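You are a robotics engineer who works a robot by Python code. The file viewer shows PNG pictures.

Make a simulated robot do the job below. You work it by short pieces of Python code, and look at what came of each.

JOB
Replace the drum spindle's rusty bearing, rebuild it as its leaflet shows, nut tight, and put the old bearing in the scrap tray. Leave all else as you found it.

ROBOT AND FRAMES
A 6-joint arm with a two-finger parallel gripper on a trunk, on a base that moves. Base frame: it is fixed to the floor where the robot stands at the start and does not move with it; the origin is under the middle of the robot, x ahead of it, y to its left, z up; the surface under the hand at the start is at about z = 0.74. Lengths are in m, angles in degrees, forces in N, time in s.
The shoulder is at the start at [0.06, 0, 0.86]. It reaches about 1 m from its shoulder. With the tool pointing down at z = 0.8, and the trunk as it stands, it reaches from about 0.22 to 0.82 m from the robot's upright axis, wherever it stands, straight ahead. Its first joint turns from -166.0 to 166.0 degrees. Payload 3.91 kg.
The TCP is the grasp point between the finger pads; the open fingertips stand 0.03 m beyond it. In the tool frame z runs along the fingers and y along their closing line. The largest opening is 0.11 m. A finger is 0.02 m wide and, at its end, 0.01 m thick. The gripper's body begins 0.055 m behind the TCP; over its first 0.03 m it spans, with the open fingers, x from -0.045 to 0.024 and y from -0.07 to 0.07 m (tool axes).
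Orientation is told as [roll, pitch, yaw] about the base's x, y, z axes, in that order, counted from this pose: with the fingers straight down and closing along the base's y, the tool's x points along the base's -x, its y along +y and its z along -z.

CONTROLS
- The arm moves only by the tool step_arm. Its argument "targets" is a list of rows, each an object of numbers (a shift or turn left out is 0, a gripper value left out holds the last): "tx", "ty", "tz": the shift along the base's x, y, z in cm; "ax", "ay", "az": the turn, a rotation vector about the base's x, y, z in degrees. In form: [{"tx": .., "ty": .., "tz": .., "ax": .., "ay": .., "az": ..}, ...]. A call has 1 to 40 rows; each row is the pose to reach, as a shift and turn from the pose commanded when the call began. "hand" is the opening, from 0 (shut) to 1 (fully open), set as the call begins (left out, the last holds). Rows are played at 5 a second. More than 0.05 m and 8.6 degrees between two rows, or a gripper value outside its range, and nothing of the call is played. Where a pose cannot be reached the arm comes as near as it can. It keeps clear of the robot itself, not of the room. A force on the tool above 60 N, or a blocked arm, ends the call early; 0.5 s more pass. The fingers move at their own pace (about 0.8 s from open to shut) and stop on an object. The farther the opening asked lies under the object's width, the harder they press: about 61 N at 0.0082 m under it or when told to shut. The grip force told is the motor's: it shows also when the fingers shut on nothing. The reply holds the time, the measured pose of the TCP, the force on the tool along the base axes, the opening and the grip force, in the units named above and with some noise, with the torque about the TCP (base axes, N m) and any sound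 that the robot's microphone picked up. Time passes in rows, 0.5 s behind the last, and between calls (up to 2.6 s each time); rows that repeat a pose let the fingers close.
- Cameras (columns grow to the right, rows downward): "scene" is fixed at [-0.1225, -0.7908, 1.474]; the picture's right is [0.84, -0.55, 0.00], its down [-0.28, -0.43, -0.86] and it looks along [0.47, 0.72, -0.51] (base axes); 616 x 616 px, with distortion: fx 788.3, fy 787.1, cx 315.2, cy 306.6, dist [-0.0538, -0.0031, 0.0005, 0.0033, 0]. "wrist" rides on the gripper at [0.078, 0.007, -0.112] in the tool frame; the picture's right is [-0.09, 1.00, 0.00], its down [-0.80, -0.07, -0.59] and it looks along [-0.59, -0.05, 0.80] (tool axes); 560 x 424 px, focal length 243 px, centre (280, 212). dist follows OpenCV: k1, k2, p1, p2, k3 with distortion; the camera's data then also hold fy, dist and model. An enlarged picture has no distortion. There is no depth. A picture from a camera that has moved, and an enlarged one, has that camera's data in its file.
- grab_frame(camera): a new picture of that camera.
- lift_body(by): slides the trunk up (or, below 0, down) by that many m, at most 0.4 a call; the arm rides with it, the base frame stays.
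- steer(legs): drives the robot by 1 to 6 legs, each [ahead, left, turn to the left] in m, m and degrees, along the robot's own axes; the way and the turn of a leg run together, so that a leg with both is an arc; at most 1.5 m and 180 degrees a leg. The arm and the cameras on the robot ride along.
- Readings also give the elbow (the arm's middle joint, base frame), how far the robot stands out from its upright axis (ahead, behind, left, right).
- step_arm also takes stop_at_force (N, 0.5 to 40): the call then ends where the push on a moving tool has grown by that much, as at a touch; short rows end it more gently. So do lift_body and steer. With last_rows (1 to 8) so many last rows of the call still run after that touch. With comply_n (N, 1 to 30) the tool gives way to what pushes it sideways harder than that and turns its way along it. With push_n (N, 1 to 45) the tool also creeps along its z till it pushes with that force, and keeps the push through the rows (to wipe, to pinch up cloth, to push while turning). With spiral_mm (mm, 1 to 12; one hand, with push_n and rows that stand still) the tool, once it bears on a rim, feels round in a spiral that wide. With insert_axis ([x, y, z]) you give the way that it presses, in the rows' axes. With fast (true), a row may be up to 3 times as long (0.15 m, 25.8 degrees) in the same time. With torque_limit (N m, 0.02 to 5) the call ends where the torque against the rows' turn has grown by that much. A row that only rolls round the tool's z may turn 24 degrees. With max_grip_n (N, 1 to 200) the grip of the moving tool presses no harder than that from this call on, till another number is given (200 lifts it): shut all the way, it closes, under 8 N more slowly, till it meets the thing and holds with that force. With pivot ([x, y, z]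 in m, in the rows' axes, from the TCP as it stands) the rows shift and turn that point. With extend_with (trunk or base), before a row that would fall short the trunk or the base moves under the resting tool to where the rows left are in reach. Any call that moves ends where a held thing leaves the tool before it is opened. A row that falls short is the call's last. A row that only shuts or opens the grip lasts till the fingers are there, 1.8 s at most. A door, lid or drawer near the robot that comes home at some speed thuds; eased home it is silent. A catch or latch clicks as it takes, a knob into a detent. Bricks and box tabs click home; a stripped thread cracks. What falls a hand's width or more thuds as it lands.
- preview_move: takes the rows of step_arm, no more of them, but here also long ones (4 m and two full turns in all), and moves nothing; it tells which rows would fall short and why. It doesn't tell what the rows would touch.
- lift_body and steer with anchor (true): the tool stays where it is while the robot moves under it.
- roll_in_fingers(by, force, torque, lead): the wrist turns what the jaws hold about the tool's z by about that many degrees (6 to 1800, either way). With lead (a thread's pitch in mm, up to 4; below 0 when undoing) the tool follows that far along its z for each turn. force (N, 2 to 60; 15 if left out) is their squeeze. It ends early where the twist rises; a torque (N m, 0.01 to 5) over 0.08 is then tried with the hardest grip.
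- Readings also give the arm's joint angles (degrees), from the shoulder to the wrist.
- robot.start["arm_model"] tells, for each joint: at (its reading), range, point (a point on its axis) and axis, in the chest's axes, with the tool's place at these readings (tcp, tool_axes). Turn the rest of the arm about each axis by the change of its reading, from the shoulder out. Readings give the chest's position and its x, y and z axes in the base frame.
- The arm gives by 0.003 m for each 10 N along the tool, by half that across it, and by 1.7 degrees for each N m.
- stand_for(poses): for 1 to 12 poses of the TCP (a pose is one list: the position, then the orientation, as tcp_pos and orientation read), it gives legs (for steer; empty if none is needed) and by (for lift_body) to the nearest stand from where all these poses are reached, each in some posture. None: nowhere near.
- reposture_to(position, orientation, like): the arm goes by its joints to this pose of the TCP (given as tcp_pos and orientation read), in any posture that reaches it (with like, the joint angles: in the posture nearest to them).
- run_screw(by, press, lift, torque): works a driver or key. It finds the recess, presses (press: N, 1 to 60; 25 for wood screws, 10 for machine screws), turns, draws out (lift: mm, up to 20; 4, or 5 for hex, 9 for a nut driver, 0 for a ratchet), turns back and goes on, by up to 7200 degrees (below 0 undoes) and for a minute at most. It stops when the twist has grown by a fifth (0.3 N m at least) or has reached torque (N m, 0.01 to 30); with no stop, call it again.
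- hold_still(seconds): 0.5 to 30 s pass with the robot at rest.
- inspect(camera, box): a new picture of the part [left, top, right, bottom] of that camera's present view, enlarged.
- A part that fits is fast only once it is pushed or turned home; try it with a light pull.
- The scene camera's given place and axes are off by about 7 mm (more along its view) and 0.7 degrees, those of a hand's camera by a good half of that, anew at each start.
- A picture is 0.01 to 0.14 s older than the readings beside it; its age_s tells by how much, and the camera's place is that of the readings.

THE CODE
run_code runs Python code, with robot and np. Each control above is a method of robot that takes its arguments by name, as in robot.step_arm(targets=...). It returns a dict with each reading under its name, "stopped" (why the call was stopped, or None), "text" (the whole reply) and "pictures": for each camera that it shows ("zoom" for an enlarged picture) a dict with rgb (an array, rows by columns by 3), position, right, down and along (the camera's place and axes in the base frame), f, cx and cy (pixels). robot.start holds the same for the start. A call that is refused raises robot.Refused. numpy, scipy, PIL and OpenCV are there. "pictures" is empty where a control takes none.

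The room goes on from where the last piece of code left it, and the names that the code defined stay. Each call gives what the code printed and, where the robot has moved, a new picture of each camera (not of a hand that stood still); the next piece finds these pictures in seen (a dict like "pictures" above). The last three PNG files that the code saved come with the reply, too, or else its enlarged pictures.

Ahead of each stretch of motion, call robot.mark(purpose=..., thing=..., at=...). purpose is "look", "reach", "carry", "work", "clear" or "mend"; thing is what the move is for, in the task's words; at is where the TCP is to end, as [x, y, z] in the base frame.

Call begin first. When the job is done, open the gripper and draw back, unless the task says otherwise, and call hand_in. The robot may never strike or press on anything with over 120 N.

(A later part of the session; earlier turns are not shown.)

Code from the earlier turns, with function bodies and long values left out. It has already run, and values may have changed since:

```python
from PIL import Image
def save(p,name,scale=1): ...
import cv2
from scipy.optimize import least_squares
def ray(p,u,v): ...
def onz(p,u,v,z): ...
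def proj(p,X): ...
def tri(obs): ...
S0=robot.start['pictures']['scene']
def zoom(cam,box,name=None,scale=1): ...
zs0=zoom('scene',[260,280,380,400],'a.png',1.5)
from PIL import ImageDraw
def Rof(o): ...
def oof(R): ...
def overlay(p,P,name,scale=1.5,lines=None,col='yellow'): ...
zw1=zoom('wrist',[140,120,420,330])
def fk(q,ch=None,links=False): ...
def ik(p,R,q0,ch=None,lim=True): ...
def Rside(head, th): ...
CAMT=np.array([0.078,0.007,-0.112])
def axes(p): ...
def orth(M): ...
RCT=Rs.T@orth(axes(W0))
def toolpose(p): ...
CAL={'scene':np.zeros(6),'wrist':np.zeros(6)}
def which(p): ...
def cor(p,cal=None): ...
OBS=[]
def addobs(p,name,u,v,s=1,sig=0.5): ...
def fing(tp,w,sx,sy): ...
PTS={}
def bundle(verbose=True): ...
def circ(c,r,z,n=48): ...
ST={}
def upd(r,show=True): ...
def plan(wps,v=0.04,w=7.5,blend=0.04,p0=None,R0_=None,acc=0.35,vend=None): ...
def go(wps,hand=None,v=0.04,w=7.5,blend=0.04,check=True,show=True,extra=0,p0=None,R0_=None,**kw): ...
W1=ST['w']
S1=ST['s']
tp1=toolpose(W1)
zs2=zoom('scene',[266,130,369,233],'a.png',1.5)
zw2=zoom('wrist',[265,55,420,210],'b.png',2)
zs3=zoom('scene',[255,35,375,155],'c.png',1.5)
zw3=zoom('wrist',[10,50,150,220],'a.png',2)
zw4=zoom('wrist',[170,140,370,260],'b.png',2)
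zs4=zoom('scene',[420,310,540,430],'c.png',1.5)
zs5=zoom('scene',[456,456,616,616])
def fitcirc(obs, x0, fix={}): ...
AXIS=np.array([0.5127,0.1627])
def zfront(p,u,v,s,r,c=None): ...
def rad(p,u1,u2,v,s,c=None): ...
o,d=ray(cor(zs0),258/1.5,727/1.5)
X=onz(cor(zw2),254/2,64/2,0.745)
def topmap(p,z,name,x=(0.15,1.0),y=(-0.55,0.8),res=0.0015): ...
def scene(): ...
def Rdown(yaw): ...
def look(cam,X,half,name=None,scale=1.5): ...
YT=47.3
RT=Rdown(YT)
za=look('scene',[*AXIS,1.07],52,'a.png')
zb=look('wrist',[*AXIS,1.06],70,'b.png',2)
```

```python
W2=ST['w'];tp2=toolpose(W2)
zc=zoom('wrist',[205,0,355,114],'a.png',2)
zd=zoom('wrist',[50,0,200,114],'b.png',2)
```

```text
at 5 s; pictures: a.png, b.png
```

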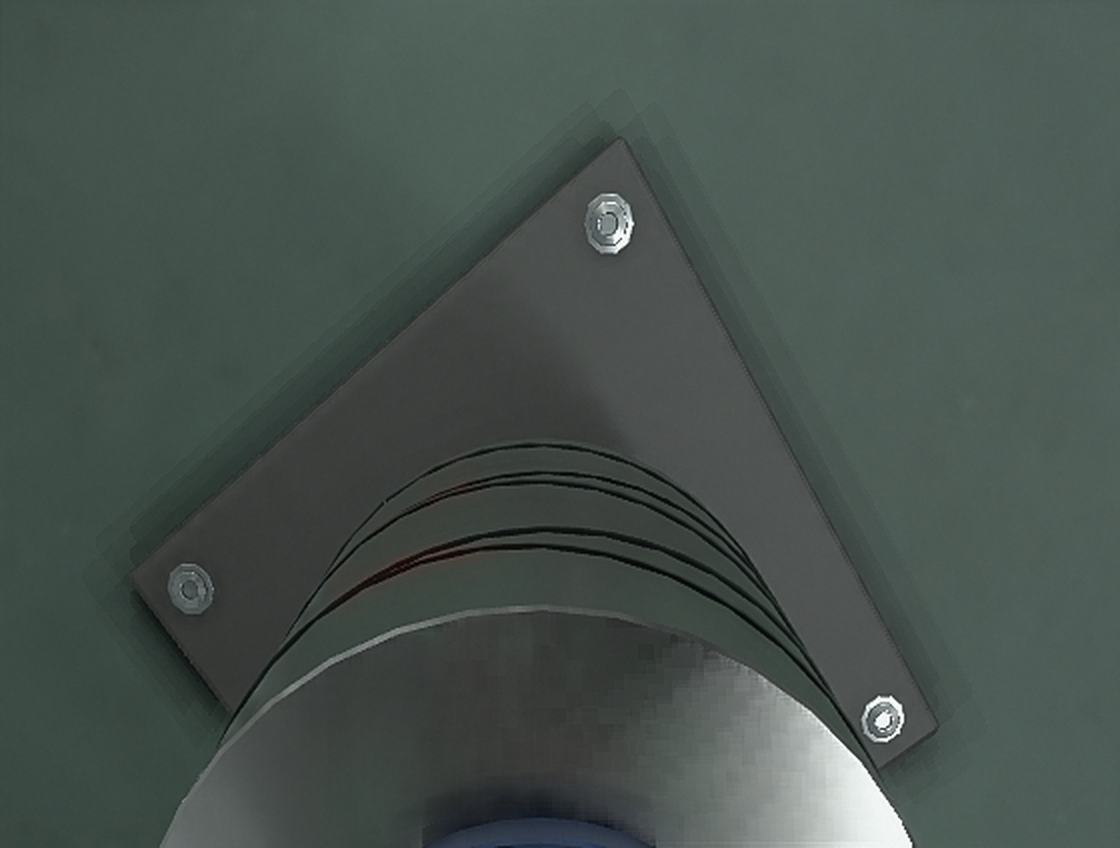

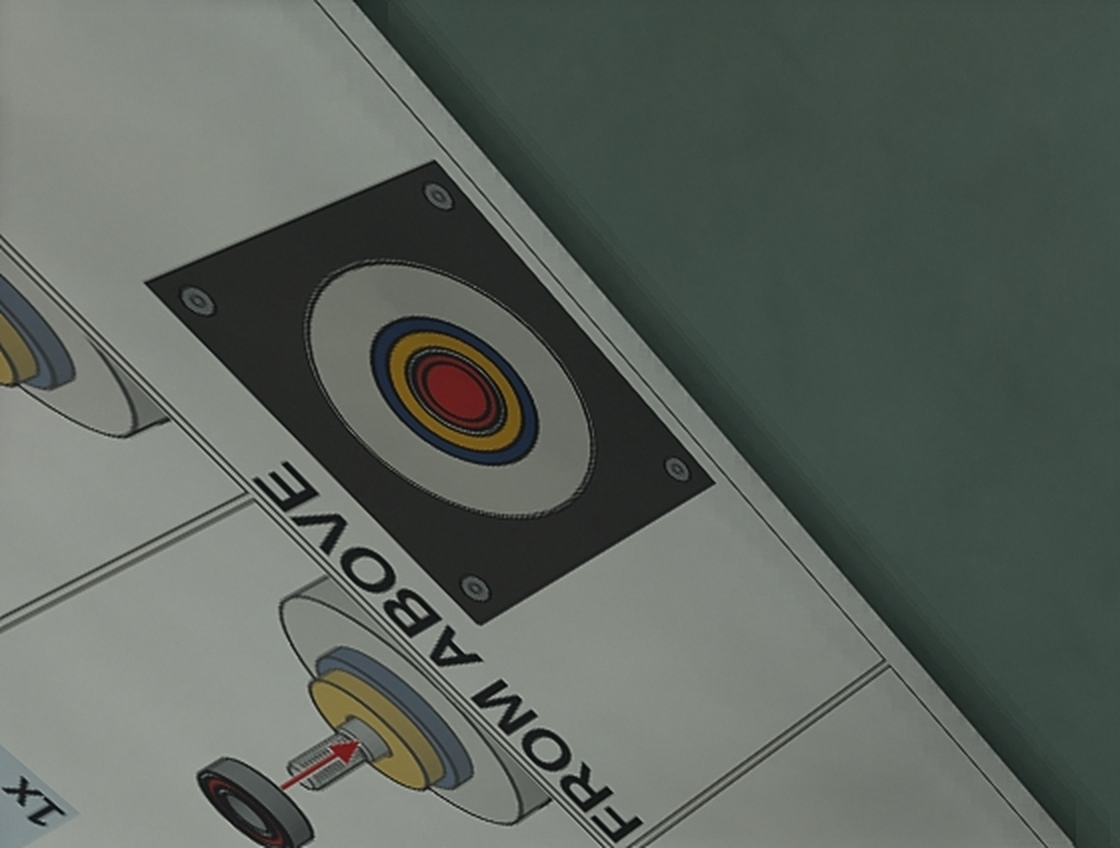

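```python
for n,a in [('D',(609,224)),('A',(883,719)),('C',(190,589))]: addobs(zc,n,*a,2,0.3)
for n,a in [('L1',(438,196)),('L2',(677,468)),('L3',(198,301)),('L4',(475,588))]: addobs(zd,n,*a,2,0.2)
for (sx,sy,u,v) in [(1,1,341,397),(1,-1,585,411)]: addobs(za,fing(tp2,0.0402,sx,sy),u,v,1.5,0.3)
for (sx,sy,u,v) in [(1,-1,284,461),(1,1,803,420)]: addobs(zb,fing(tp2,0.0402,sx,sy),u,v,2,0.3)
FP=np.array([0.0093,0.0298,0.001])
def bundle(verbose=True):
    global FP
    names=sorted({o[1] for o in OBS if isinstance(o[1],str)})
    x0=np.r_[CAL['scene'],CAL['wrist'],FP]
    for n in names:
        if n not in PTS: PTS[n]=tri([(cor(o[0]),o[2],o[3]) for o in OBS if isinstance(o[1],str) and o[1]==n])[0]
        x0=np.r_[x0,PTS[n]]
    def f(x,raw=False):
        cal={'scene':x[:6],'wrist':x[6:12]};P={n:x[15+3*i:18+3*i] for i,n in enumerate(names)};r=[]
        for p,n,u,v,sg in OBS:
            if isinstance(n,str): X=P[n]
            else: _,(t,R),w,sx,sy=n;X=t+R@np.array([sx*x[12],sy*(w/2+x[14]),x[13]])
            r+=list((proj(cor(p,cal),X)[0]-[u,v])/sg)
        if raw: return np.array(r).reshape(-1,2)
        r+=list(x[:3]/np.radians(0.7))+list(x[3:6]/[0.007,0.007,0.012])+list(x[6:9]/np.radians(0.4))+list(x[9:12]/0.004)
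        r+=[(x[12]-0.0095)/0.001,(x[13]-0.03)/0.0005,(x[14]-0.001)/0.001]
        r+=[(P['A'][2]-P['C'][2])/0.0003,(P['A'][2]-P['D'][2])/0.0003]
        return np.array(r)
    s_=least_squares(f,x0,x_scale=0.001,loss='soft_l1',f_scale=2);x=s_.x
    CAL['scene']=x[:6];CAL['wrist']=x[6:12];FP=x[12:15]
    cov=np.linalg.inv(s_.jac.T@s_.jac);sd=np.sqrt(np.diag(cov))
    for i,n in enumerate(names): PTS[n]=x[15+3*i:18+3*i]
    if verbose:
        for k,o in (('scene',0),('wrist',6)): print(k,np.degrees(CAL[k][:3]),CAL[k][3:]*1000,'sd',np.degrees(sd[o:o+3]).round(2),(sd[o+3:o+6]*1000).round(1))
        print('finger',FP)
        for i,n in enumerate(names): print(n,PTS[n],(sd[15+3*i:18+3*i]*1000).round(1))
        rr=f(x,True);print('rms',np.sqrt((rr**2).mean()),'worst',[(int(i),OBS[i][1] if isinstance(OBS[i][1],str) else 'f',rr[i].round(1)) for i in np.argsort(-np.abs(rr).max(1))[:4]])
bundle();print((PTS['A']+PTS['C'])/2)
oS=(zs2,[(178,615),(464,714),(750,610),(300,697),(620,696),(250,535),(708,548)],1.5);oW1=(zw2,[(580,376),(770,540),(322,610),(400,447),(440,775),(710,418)],2)
oW2=(zb,[(132,150),(1022,160),(580,604),(185,370),(935,430),(415,576)],2);oW3=(zc,[(545,605),(330,660),(200,775),(800,695)],2)
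print(fitcirc([oS,oW1,oW2,oW3],[0.51,0.16,1.01,0.05]))
print(fitcirc([oW2,oW3],[0.51,0.16,1.01,0.05],{3:0.05}))
print(fitcirc([(zb,[(453,465),(699,462),(578,577),(577,360)],2),(za,[(397,458),(524,458),(460,477)],1.5)],[0.512,0.162,1.07,0.011]))
print(fitcirc([(zb,[(404,335),(750,330),(578,167),(440,435),(715,437)],2),(za,[(360,614),(560,614),(460,648)],1.5)],[0.512,0.162,1.043,0.0175]))
```

```text
scene [ 0.9032  0.1552 -0.0314] [-2.0902 -2.1843 -7.1412] sd [0.17 0.14 0.09] [2.9 3.6 2.3]
wrist [-0.2702  0.1377 -0.2473] [ 3.4761 -2.5203 -1.2985] sd [0.06 0.11 0.09] [0.3 0.4 0.8]
finger [0.0094 0.03   0.0009]
A [0.4666 0.2323 0.7506] [0.5 0.5 1.2]
C [0.5568 0.0916 0.7506] [0.6 0.5 1.2]
D [0.4414 0.117  0.7506] [0.4 0.4 1.2]
L1 [ 0.6216 -0.087   0.7588] [0.8 0.7 1.1]
L2 [ 0.6349 -0.0306  0.7588] [0.8 0.6 1.2]
L3 [ 0.6496 -0.0936  0.8092] [0.9 0.7 1. ]
L4 [ 0.6631 -0.0373  0.8092] [0.8 0.7 1.1]
ring [ 0.3945 -0.3797  0.7523] [1.3 1.2 1.4]
rms 0.4881362670825188 worst [(40, 'f', array([-1.5,  0. ])), (21, 'L3', array([-1.3,  0.6])), (17, 'L2', array([ 0.1, -1.1])), (39, 'f', array([-1.1, -0.1]))]
[0.5117 0.162  0.7506]
(array([0.5114, 0.1628, 1.0135, 0.0499]), array([ 0.56,  0.07,  0.1 ,  0.64, -0.1 , -0.16,  0.3 , -0.93, -0.23, -0.45, -0.95,  0.65, -0.21, -0.19,  0.2 , -0.18, -0.39,  0.07,  0.09,  0.46,  0.15,
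        0.08,  0.74]))
(array([0.5111, 0.1629, 1.0132, 0.05  ]), array([-0.04, -0.18, -0.03, -0.15, -0.07,  0.31,  0.02, -0.09,  0.02,  0.2 ]))
(array([0.5109, 0.1628, 1.0722, 0.0109]), array([-0.17,  0.21, -0.2 , -0.06, -0.09,  0.31, -0.11]))
(array([0.5112, 0.163 , 1.0437, 0.0176]), array([-0.25, -0.14,  0.22,  0.04,  0.22, -0.18,  0.09, -0.  ]))
at 5 s; pictures: none, as the robot has not moved
```

```python
AXIS=np.array([0.5110,0.1630])
def grip(width,n=1,**kw):
    return upd(robot.step_arm(targets=[{}]*n,hand=float(np.clip(width/0.11,0,1)),**kw))
r=go([([*AXIS,1.090],RT)],v=0.02)
r=grip(0.0)
g_cap=(ST['p'].copy(),ST['R'].copy())
```

```text
t 6.5 stopped: None | tcp [0.5118 0.161  1.0888] read [0.512, 0.1627, 1.0892] ori [ 0.12 -0.15 47.14] 
  F [1.0, 0.5, 0.6] T [0.0, 0.0, 0.0] w 0.0402 grip 0.0 q [-27.6, 21.6, 0.0, 57.8, 0.2, 100.6, -19.6]
   {"joints allow a turn about the tool's z of": [190.0, -150.0]}
t 7.5 stopped: None | tcp [0.5109 0.1629 1.0904] read [0.5116, 0.1645, 1.0892] ori [-0.07  0.33 47.57] 
  F [-0.8, 0.2, 0.2] T [-0.08, -0.05, -0.01] w 0.0204 grip 60.7 q [-27.7, 21.8, 0.0, 57.6, -0.1, 100.9, -19.8]
   {'mean force': [-0.42, 0.22, 0.27], "joints allow a turn about the tool's z of": [190.0, -150.0]}
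at 8 s; pictures: scene, wrist
```

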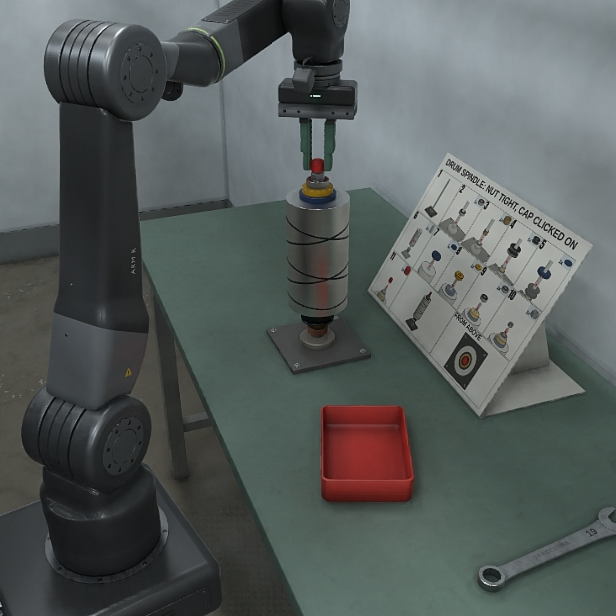

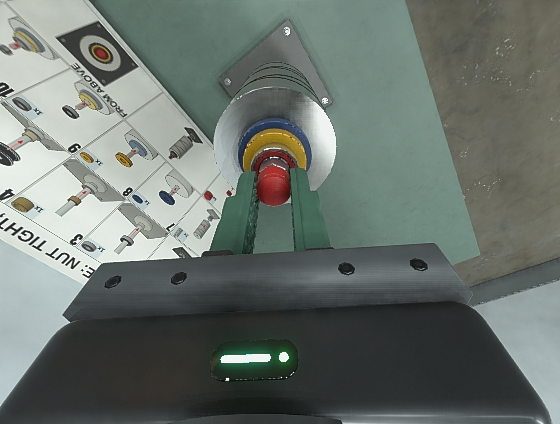

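```python
robot.mark(purpose='work',thing='cap',at=[*AXIS,1.125])
rows=[dict(tz=z) for z in (0.2,0.5,0.9,1.3,1.8,2.4,3.0,3.5)]
r=upd(robot.step_arm(targets=rows))
za=look('scene',[*AXIS,1.07],52,'a.png');zb=look('wrist',[*AXIS,1.07],60,'b.png',2)
```

```text
t 9.4 stopped: None | tcp [0.5115 0.1628 1.1248] read [0.511, 0.165, 1.1247] ori [ 0.14  0.31 47.52] 
  F [0.1, 0.6, 0.1] T [0.0, -0.03, 0.0] w 0.0204 grip 61.1 q [-27.8, 22.2, 0.0, 51.3, 0.0, 106.8, -19.8]
   {"joints allow a turn about the tool's z of": [190.0, -150.0], 'heard': 'pop'}
at 9 s; pictures: scene, wrist, a.png, b.png
```

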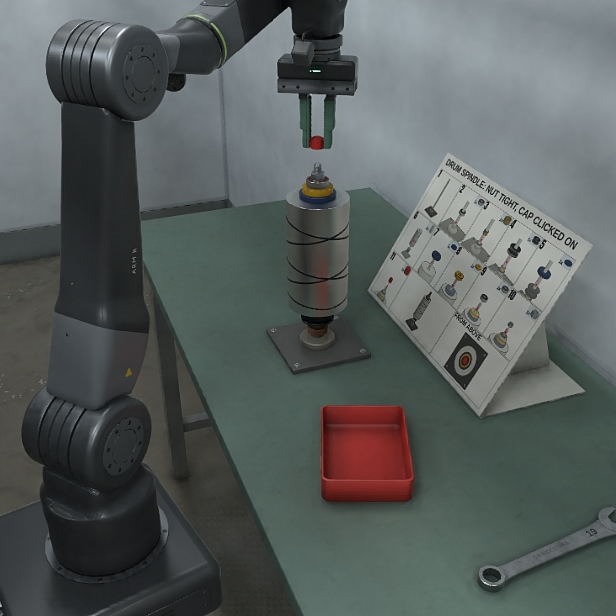

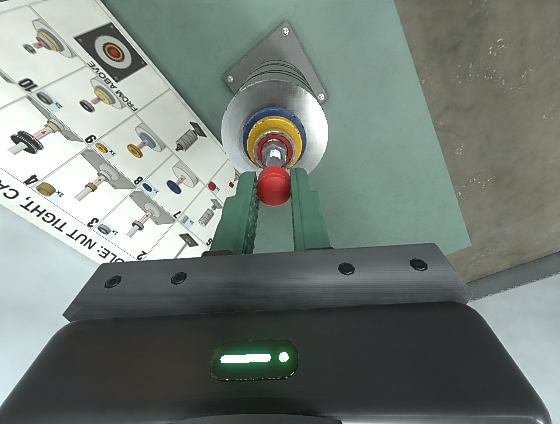

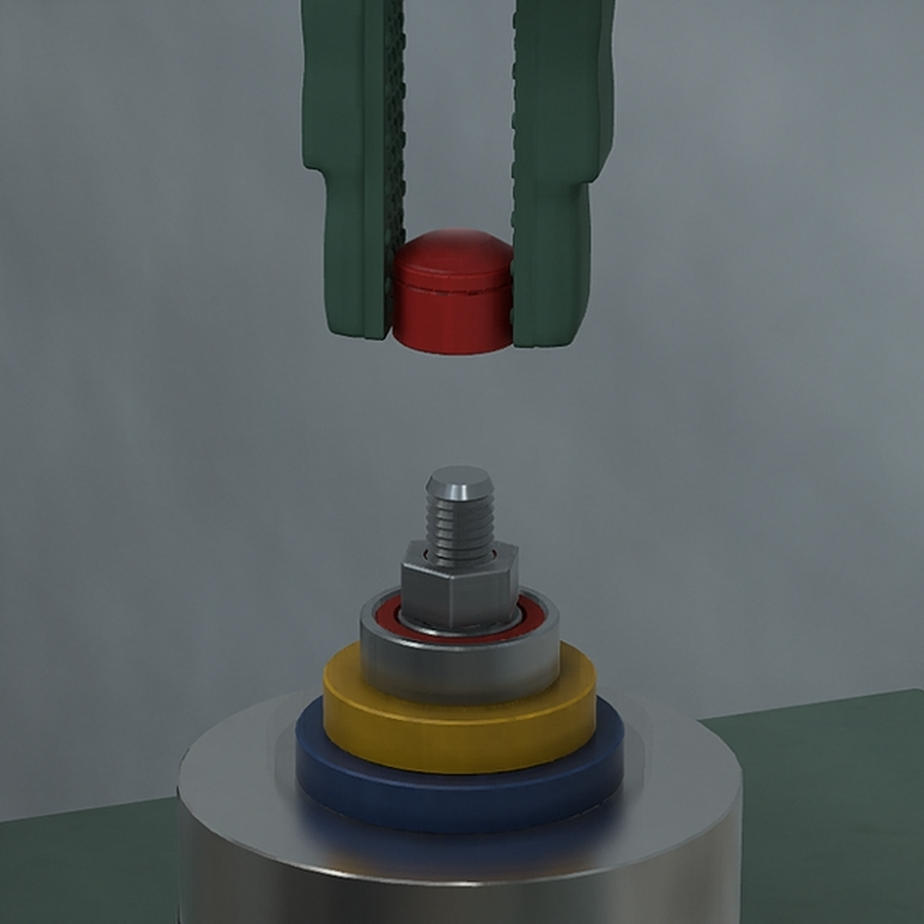

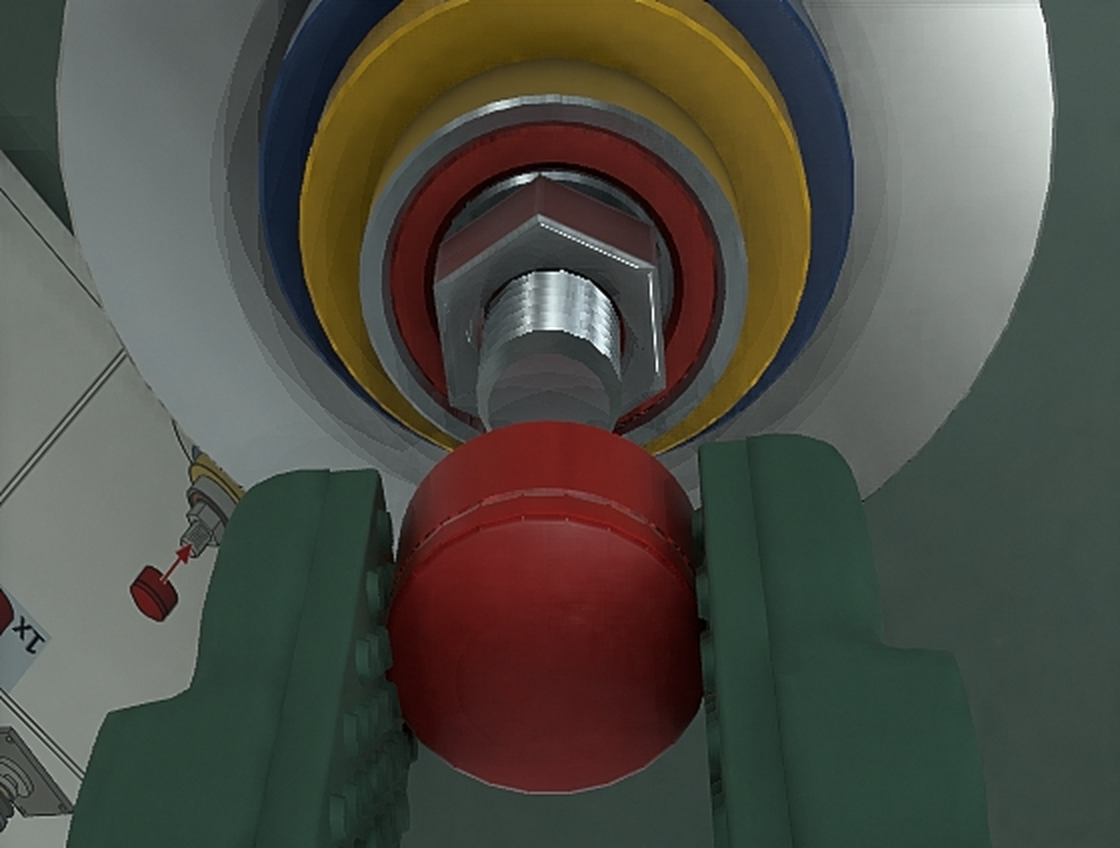

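```python
def boxpts(x,y,z,st=0.006):
    g=[np.linspace(a,b,max(2,int(np.ceil((b-a)/st))+1)) for a,b in (x,y,z)]
    P=np.stack(np.meshgrid(*g,indexing='ij'),-1).reshape(-1,3)
    m=np.zeros(len(P),bool)
    for k,(a,b) in enumerate((x,y,z)): m|=np.isclose(P[:,k],a)|np.isclose(P[:,k],b)
    return P[m]
def handpts(w):
    P={}
    P['finger']=np.vstack([boxpts((-.01,.01),sorted((s*w/2,s*(w/2+.011))),(0.005,.03),.004) for s in(1,-1)]+[boxpts((-.013,.013),sorted((s*w/2,s*(w/2+.016))),(-.055,.005)) for s in(1,-1)])
    P['body']=np.vstack([boxpts((-.024,.024),(-.056,.056),(-.105,-.055)),boxpts((-.045,-.024),(-.03,.03),(-.10,-.06)),boxpts((-.04,.04),(-.04,.04),(-.16,-.10),.01)])
    c=boxpts((-.016,.016),(-.016,.016),(-.024,.008))@RCT.T+CAMT;P['cam']=c
    return P
n_l=np.cross(PTS['L2']-PTS['L1'],PTS['L3']-PTS['L1']);n_l/=np.linalg.norm(n_l)
def onleaf(u,v):
    o,d=ray(cor(S0),u,v);return o+d*((PTS['L1']-o)@n_l)/(d@n_l)
LEAF=np.array([onleaf(368,291),onleaf(479,416),onleaf(592,244),onleaf(447,153)]);print(LEAF)
def d_leaf(P):
    e1=LEAF[0]-LEAF[1];e2=LEAF[2]-LEAF[1];Q=P-LEAF[1]
    a=np.clip(Q@e1/(e1@e1),0,1);b=np.clip(Q@e2/(e2@e2),0,1)
    return np.linalg.norm(Q-a[:,None]*e1-b[:,None]*e2,axis=1)-0.003
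def d_cyl(P,c,r,z0,z1):
    a=np.linalg.norm(P[:,:2]-c,axis=1)-r;b=np.maximum(z0-P[:,2],P[:,2]-z1)
    return np.hypot(np.maximum(a,0),np.maximum(b,0))+np.minimum(np.maximum(a,b),0)
TRAY=np.array([[0.3909,-0.03],[0.4892,-0.0959],[0.4017,-0.2231],[0.3028,-0.1567]])
def d_tray(P):
    D=[]
    for i in range(4):
        a,b=TRAY[i],TRAY[(i+1)%4];t=np.clip((P[:,:2]-a)@(b-a)/((b-a)@(b-a)),0,1)
        D.append(np.hypot(np.linalg.norm(P[:,:2]-a-t[:,None]*(b-a),axis=1),np.maximum(P[:,2]-0.78,0)))
    return np.min(D,0)-0.002
CYL={'drum':(AXIS,0.05,0.824,1.0135),'shaft':(AXIS,0.0075,0.74,1.071)}
ZT=0.739
def clearance(Xs,Rr,w,q=None,held=None):
    q=np.array(ST['r']['joint angles'] if q is None else q,float);HP=handpts(w);best={};qs=[]
    if held is not None: HP['held']=held
    for x,r_ in zip(Xs,Rr):
        R=r_.as_matrix();q,e=ik(x,R,q);qs.append(np.r_[q,e]);_,_,L=fk(q,links=True)
        parts={k:(x+v@R.T,0) for k,v in HP.items()}
        parts['wrist']=(np.linspace(L[5],L[6],4),0.052);parts['fore']=(np.linspace(L[4],L[5],10),0.048)
        for k,(P,rr) in parts.items():
            ds={'leaf':d_leaf(P),'tray':d_tray(P),'table':P[:,2]-ZT};ds.update({n:d_cyl(P,*c) for n,c in CYL.items()})
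            for n,d in ds.items(): best[(k,n)]=min(best.get((k,n),9),d.min()-rr)
    qs=np.array(qs)
    print('clear mm:',{f'{a}-{b}':int(round(v*1000)) for (a,b),v in sorted(best.items(),key=lambda t:t[1]) if v<0.045},'\n q min',qs.min(0).round(0),'max',qs.max(0).round(1))
    return qs
def chk(wps,w,held=None,q=None,**kw):
    rows,Xs,Rr=plan(wps,**kw);print(len(rows),'rows');return clearance(Xs,Rr,w,q,held)
PARK={'cap':np.array([0.545,-0.005]),'nut':np.array([0.495,-0.02]),'bearing':np.array([0.437,0.022]),'yellow':np.array([0.372,0.055]),'blue':np.array([0.36,0.135])}
wps=[([*PARK['cap'],1.125],RT),([*PARK['cap'],0.778],RT)]
chk(wps,0.022,blend=0.14);
```

```text
[[ 0.6957  0.2625  0.7439]
 [ 0.6    -0.1437  0.745 ]
 [ 0.746  -0.1776  1.007 ]
 [ 0.8411  0.2309  1.0039]]
14 rows
clear mm: {'finger-table': 9, 'finger-shaft': 24} 
 q min [-26.  22.   0.  52.  -0.  54. -40.   0.] max [ -7.1  36.9   0.   88.8   0.  106.7 -21.4   0. ]
at 9 s; pictures: none, as the robot has not moved
```

```python
robot.mark(purpose='carry',thing='cap',at=[*PARK['cap'],0.770])
r=go(wps,blend=0.14)
def touch(dz,step=0.0012,f=3,**kw):
    n=int(np.ceil(abs(dz)/step));rows=[dict(tz=dz*100*(i+1)/n) for i in range(n)]
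    return upd(robot.step_arm(targets=rows,stop_at_force=f,**kw))
r=touch(-0.012)
za=look('scene',[*PARK['cap'],0.76],52,'a.png')
```

```text
t 12.7 stopped: None | tcp [ 0.5459 -0.0043  0.7804] read [0.5451, -0.0042, 0.7802] ori [-0.17 -0.29 47.07] 
  F [-0.5, 0.7, 0.3] T [0.02, -0.01, 0.0] w 0.0204 grip 60.6 q [-7.3, 36.5, 0.0, 89.2, 0.1, 54.1, -39.8]
   {"joints allow a turn about the tool's z of": [210.0, -130.0]}
t 15.1 stopped: stopped in row 9: the force on the tool changed by as much as was asked; the commanded pose now lies on the row's line, as far along as the tool got | tcp [ 0.5454 -0.0041  0.7725] read [0.5441, -0.0032, 0.7721] ori [ 0.05 -0.3  47.11] 
  F [0.0, 0.4, 1.0] T [0.0, -0.01, 0.0] w 0.0204 grip 61.5 q [-7.2, 37.2, 0.0, 89.5, 0.1, 53.1, -39.9]
   {"joints allow a turn about the tool's z of": [210.0, -130.0], 'stopped in row 9': "the force on the tool changed by as much as was asked; the commanded pose now lies on the row's line, as far along as the tool got"}
at 15 s; pictures: scene, wrist, a.png
```

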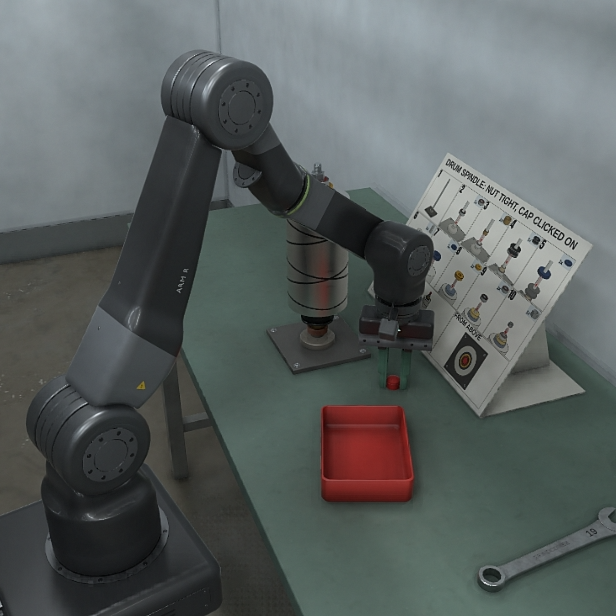

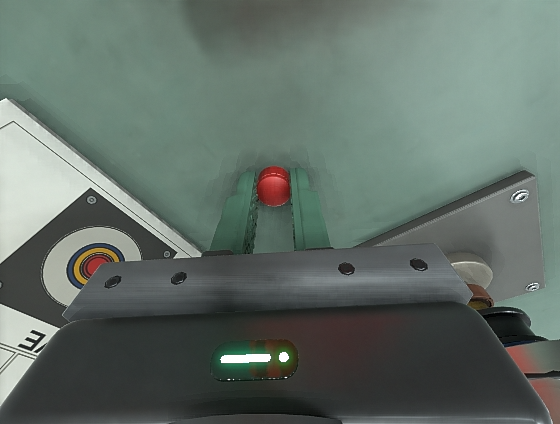

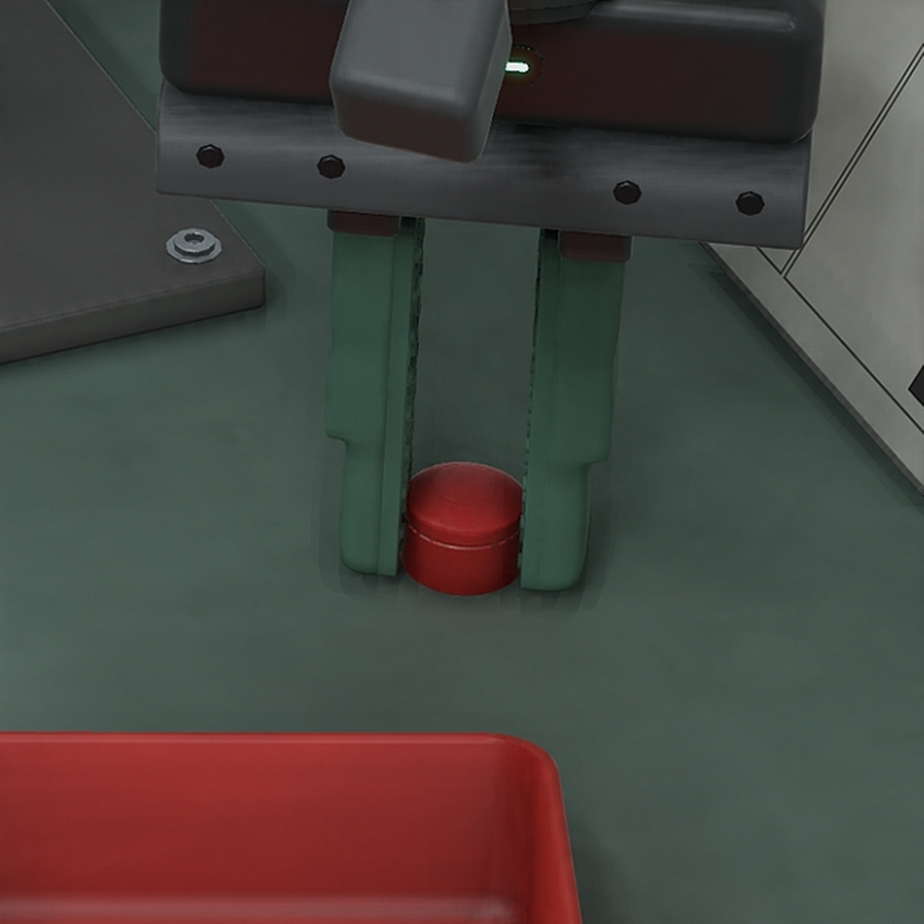

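```python
ZT=0.741
PUT={'cap':(ST['p'].copy(),ST['R'].copy())}
def go(wps,hand=None,v=0.04,w=7.5,blend=0.04,check=True,show=True,extra=0,first=0,p0=None,R0_=None,**kw):
    rows,Xs,Rr=plan(wps,v,w,blend,p0,R0_);rows=[{}]*first+rows+[rows[-1]]*extra
    assert len(rows)<=40,len(rows)
    if check:
        t=robot.preview_move(targets=rows)['text']
        if 'every row is in reach' not in t: print('PREVIEW',t);raise RuntimeError('not in reach')
    if hand is not None: kw['hand']=float(hand)
    if show: print(len(rows),'rows')
    return upd(robot.step_arm(targets=rows,**kw),show)
robot.mark(purpose='clear',thing='cap',at=[*ST['p']])
r=grip(0.034)
wps=[([*PARK['cap'],1.135],RT),([*AXIS,1.135],RT),([*AXIS,1.095],RT)]
chk(wps,0.034,blend=[0.12,0.03])
robot.mark(purpose='reach',thing='nut',at=[*AXIS,1.0757])
r=go(wps,blend=[0.12,0.03])
za=look('scene',[*AXIS,1.06],52,'a.png');zb=look('wrist',[*AXIS,1.054],60,'b.png',2)
```

```text
t 15.8 stopped: None | tcp [ 0.5457 -0.0044  0.7719] read [0.5444, -0.0042, 0.7699] ori [ 0.1  -0.23 47.11] 
  F [0.6, 0.4, 0.6] T [-0.05, 0.0, -0.02] w 0.0345 grip 0.0 q [-7.2, 37.3, 0.0, 89.4, 0.1, 53.1, -39.9]
   {'mean force': [0.3, -0.04, 0.08], "joints allow a turn about the tool's z of": [210.0, -130.0]}
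16 rows
clear mm: {'finger-shaft': 10, 'finger-table': 13} 
 q min [-28.  22.   0.  50.  -0.  55. -40.   0.] max [ -7.1  36.3   0.   88.4   0.3 107.9 -19.6   0. ]
16 rows
t 19.4 stopped: None | tcp [0.5097 0.163  1.0949] read [0.51, 0.1636, 1.0951] ori [-0.05  0.09 47.36] 
  F [0.0, 0.7, 0.4] T [-0.02, 0.01, -0.04] w 0.0345 grip 0.2 q [-27.9, 21.5, 0.0, 57.2, -0.2, 101.4, -19.5]
   {"joints allow a turn about the tool's z of": [190.0, -150.0]}
at 19 s; pictures: scene, wrist, a.png, b.png
```

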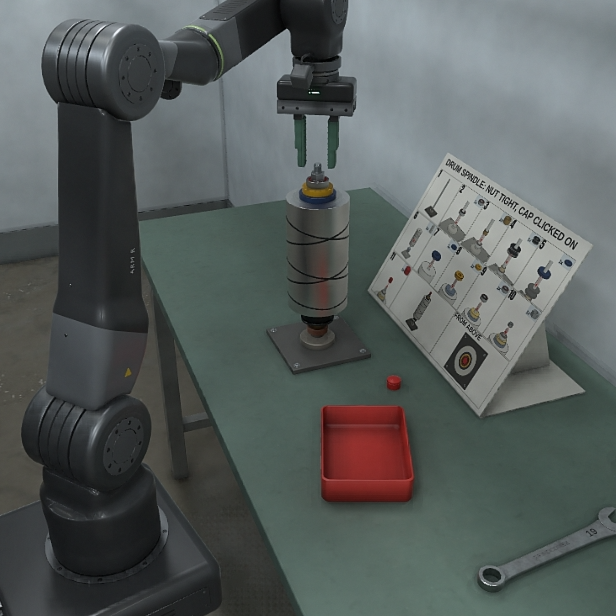

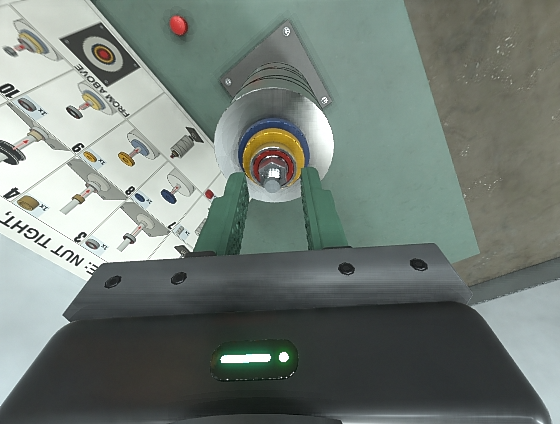

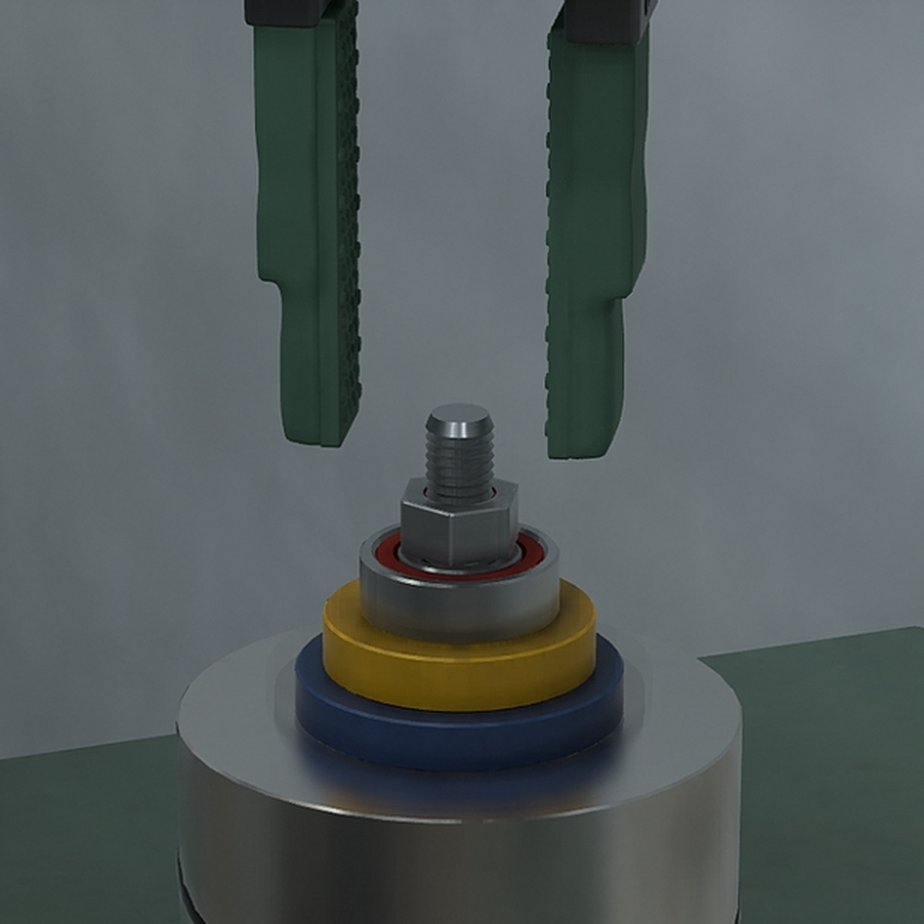

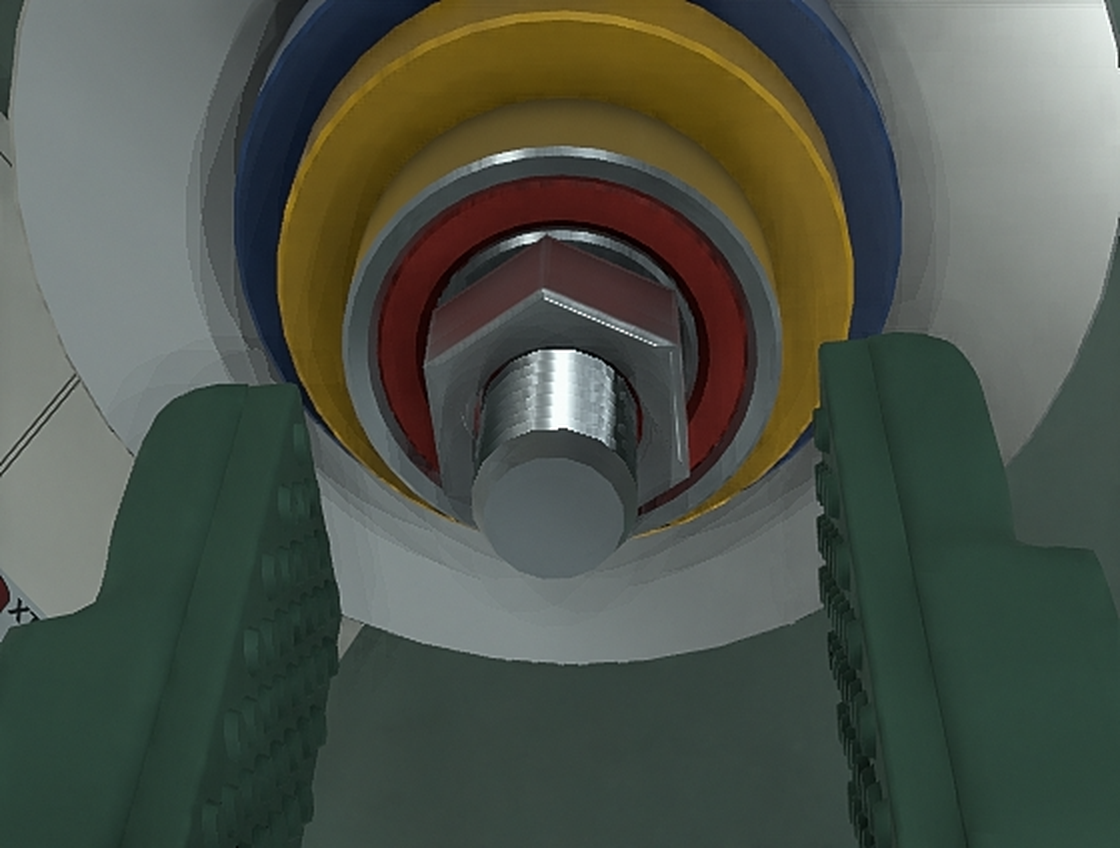

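```python
print(fitcirc([(zb,[(342,350),(783,348),(562,146),(400,482),(440,515),(725,485)],2)],[0.512,0.162,1.043,0.0175],{3:0.0175}))
cs=[onz(cor(zb),u/2,v/2,1.054) for u,v in [(545,293),(674,346),(690,477),(426,366)]]
for c_ in cs: print(c_,np.degrees(np.arctan2(*(c_[:2]-AXIS)[::-1])),np.linalg.norm(c_[:2]-AXIS))
print(fitcirc([(zb,[(485,515),(625,515),(555,458),(555,578)],2),(za,[(433,412),(488,412),(460,421),(460,403)],1.5)],[0.512,0.162,1.07,0.005]))
r=go([([*AXIS,1.0748],RT)],v=0.015)
r=grip(0.0)
g_nut=(ST['p'].copy(),ST['R'].copy())
za=look('scene',[*AXIS,1.06],52,'a.png')
```

```text
(array([0.5111, 0.1627, 1.0438, 0.0175]), array([-0.1 , -0.01,  0.05,  0.  ,  0.11, -0.05]))
[0.504 0.155 1.054] -131.328127352897 0.010609868198092929
[0.5007 0.1649 1.054 ] 169.7407807164674 0.010457813479948543
[0.5079 0.1734 1.054 ] 106.52514716259516 0.010808318694810966
[0.5144 0.1524 1.054 ] -72.17558189912228 0.011133521984652542
(array([0.5109, 0.1626, 1.069 , 0.0048]), array([-0.01,  0.19,  0.06,  0.  , -0.18,  0.02, -0.12, -0.08]))
4 rows
t 20.6 stopped: None | tcp [0.5104 0.1619 1.0748] read [0.5111, 0.1641, 1.0742] ori [-0.21  0.1  47.48] 
  F [0.8, 0.5, 0.3] T [-0.01, 0.02, -0.02] w 0.0345 grip 0.0 q [-27.8, 21.6, 0.0, 60.4, -0.2, 98.1, -19.6]
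   {"joints allow a turn about the tool's z of": [190.0, -150.0]}
t 21.4 stopped: None | tcp [0.5106 0.1616 1.0751] read [0.5111, 0.1638, 1.0746] ori [-0.28  0.15 47.46] 
  F [1.4, -1.0, -0.5] T [-0.02, -0.01, -0.04] w 0.0179 grip 61.1 q [-27.9, 21.6, 0.0, 60.3, -0.3, 98.2, -19.6]
   {'mean force': [0.47, -0.67, -0.47], "joints allow a turn about the tool's z of": [190.0, -150.0]}
at 21 s; pictures: scene, wrist, a.png
```

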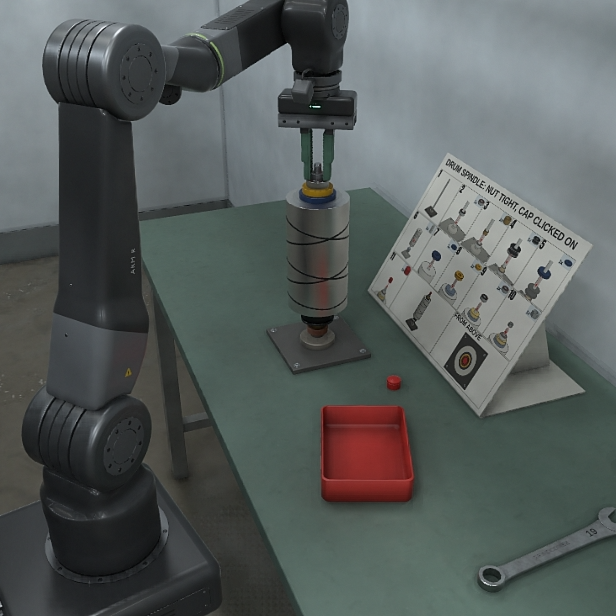

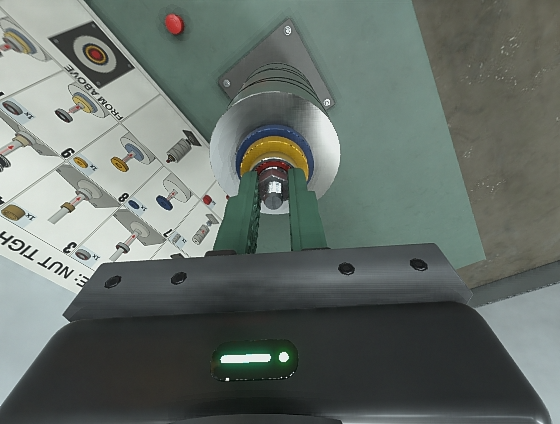

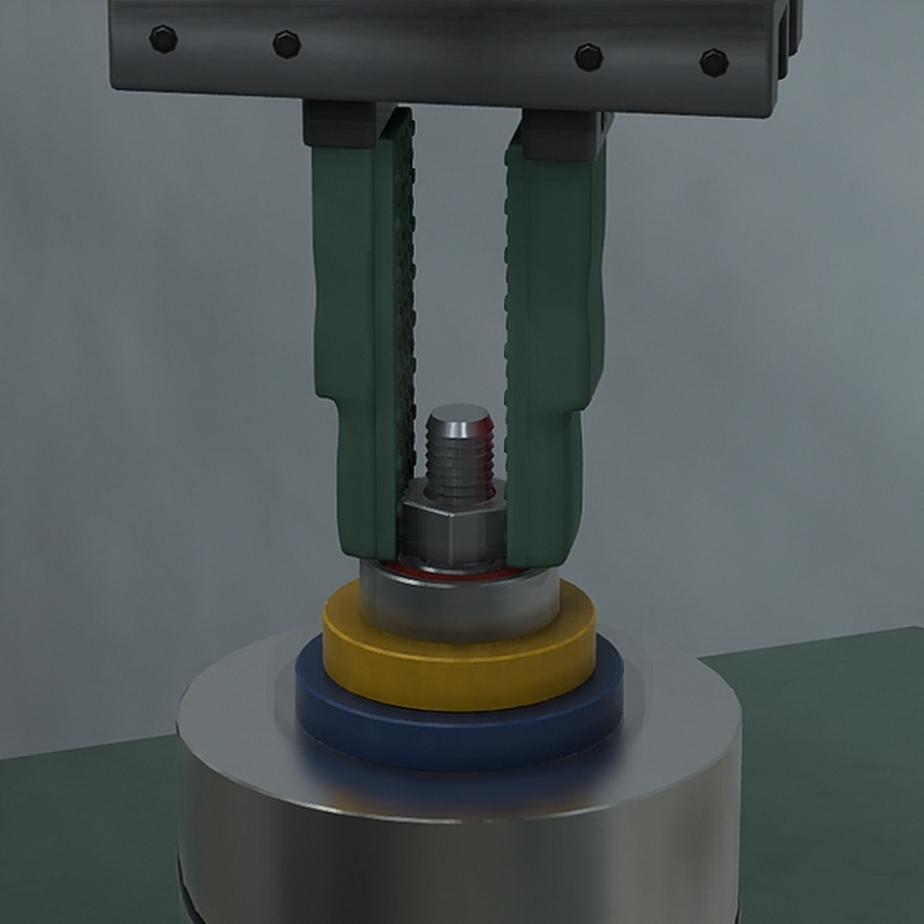

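```python
robot.mark(purpose='work',thing='nut',at=[*ST['p']])
rows=[dict(az=a) for a in (1,2,3,4.5,6,8,11,15,20,25,30)]
r=upd(robot.step_arm(targets=rows,torque_limit=0.6))
za=look('scene',[*AXIS,1.06],52,'a.png')
```

```text
t 22.8 stopped: stopped in row 3: the torque grew by the amount asked; the commanded pose is now the measured one | tcp [0.5111 0.1624 1.0755] read [0.511, 0.1637, 1.0746] ori [-0.16  0.16 48.64] 
  F [2.4, -1.1, 0.4] T [0.04, -0.04, -0.03] w 0.0179 grip 61.6 q [-27.9, 21.5, 0.0, 60.4, -0.3, 98.2, -20.9]
   {"joints allow a turn about the tool's z of": [190.0, -150.0], 'stopped in row 3': 'the torque grew by the amount asked; the commanded pose is now the measured one'}
at 23 s; pictures: scene, wrist, a.png
```

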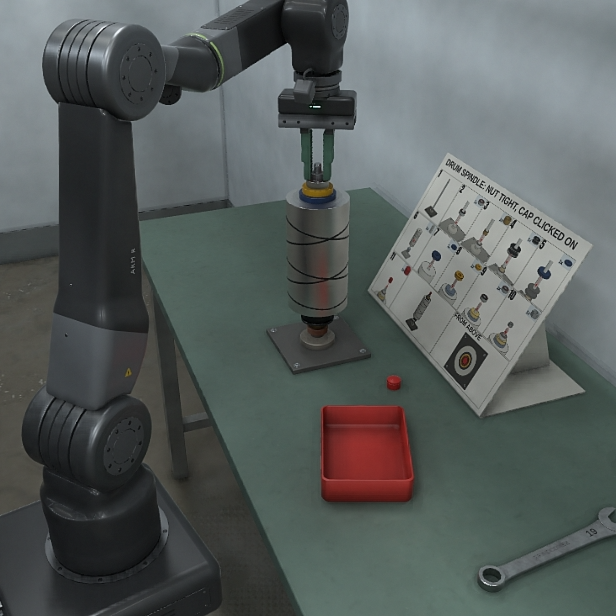

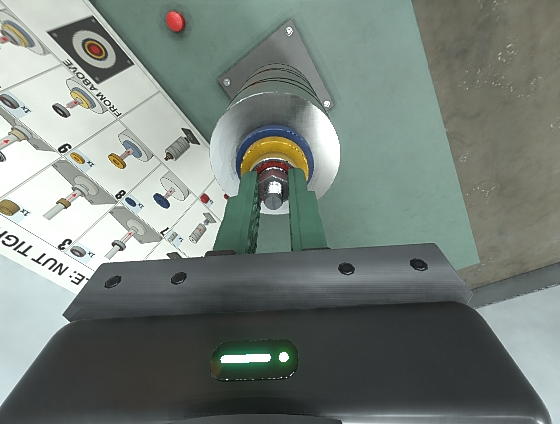

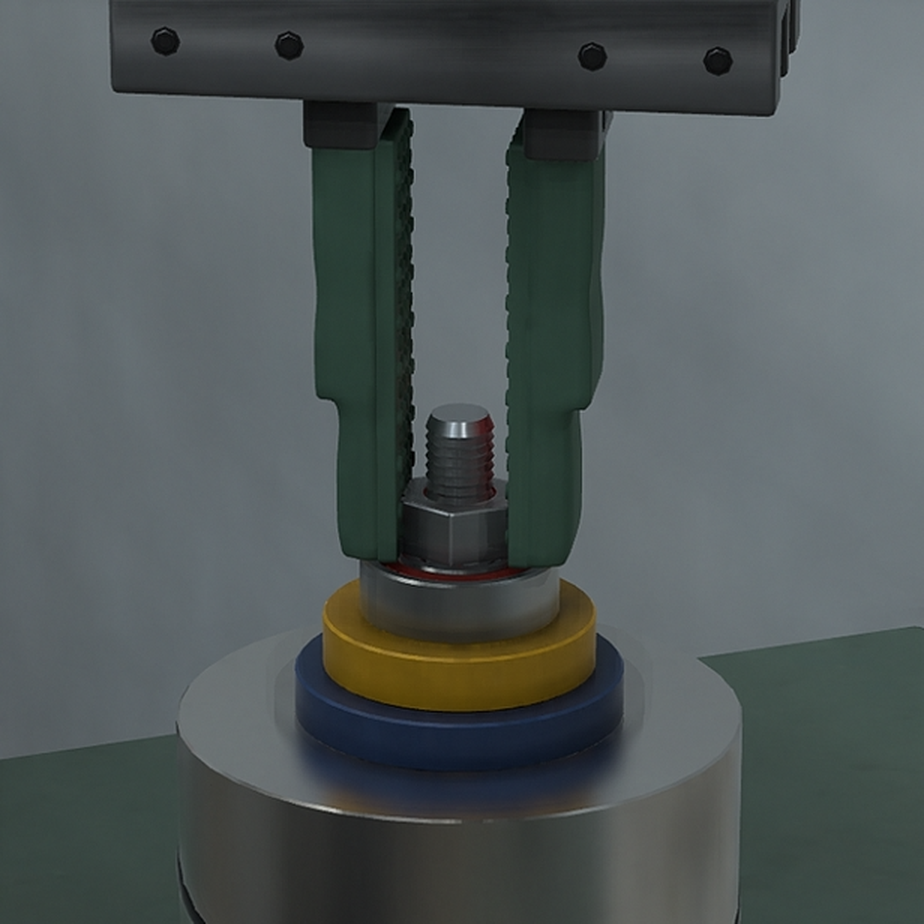

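```python
rows=[dict(az=a) for a in (1,2,3,4,5,6.5,8,11,15,20,25,30)]
r=upd(robot.step_arm(targets=rows,torque_limit=1.2))
za=look('scene',[*AXIS,1.06],52,'a.png')
```

```text
t 26.4 stopped: None | tcp [0.511  0.1627 1.0745] read [0.5108, 0.1636, 1.0747] ori [-0.15  0.15 79.07] 
  F [2.2, -1.0, 0.5] T [0.0, -0.03, -0.07] w 0.018 grip 60.9 q [-27.9, 21.4, 0.0, 60.5, -0.3, 97.9, -51.2]
   {"joints allow a turn about the tool's z of": [220.0, -120.0]}
at 26 s; pictures: scene, wrist, a.png
```

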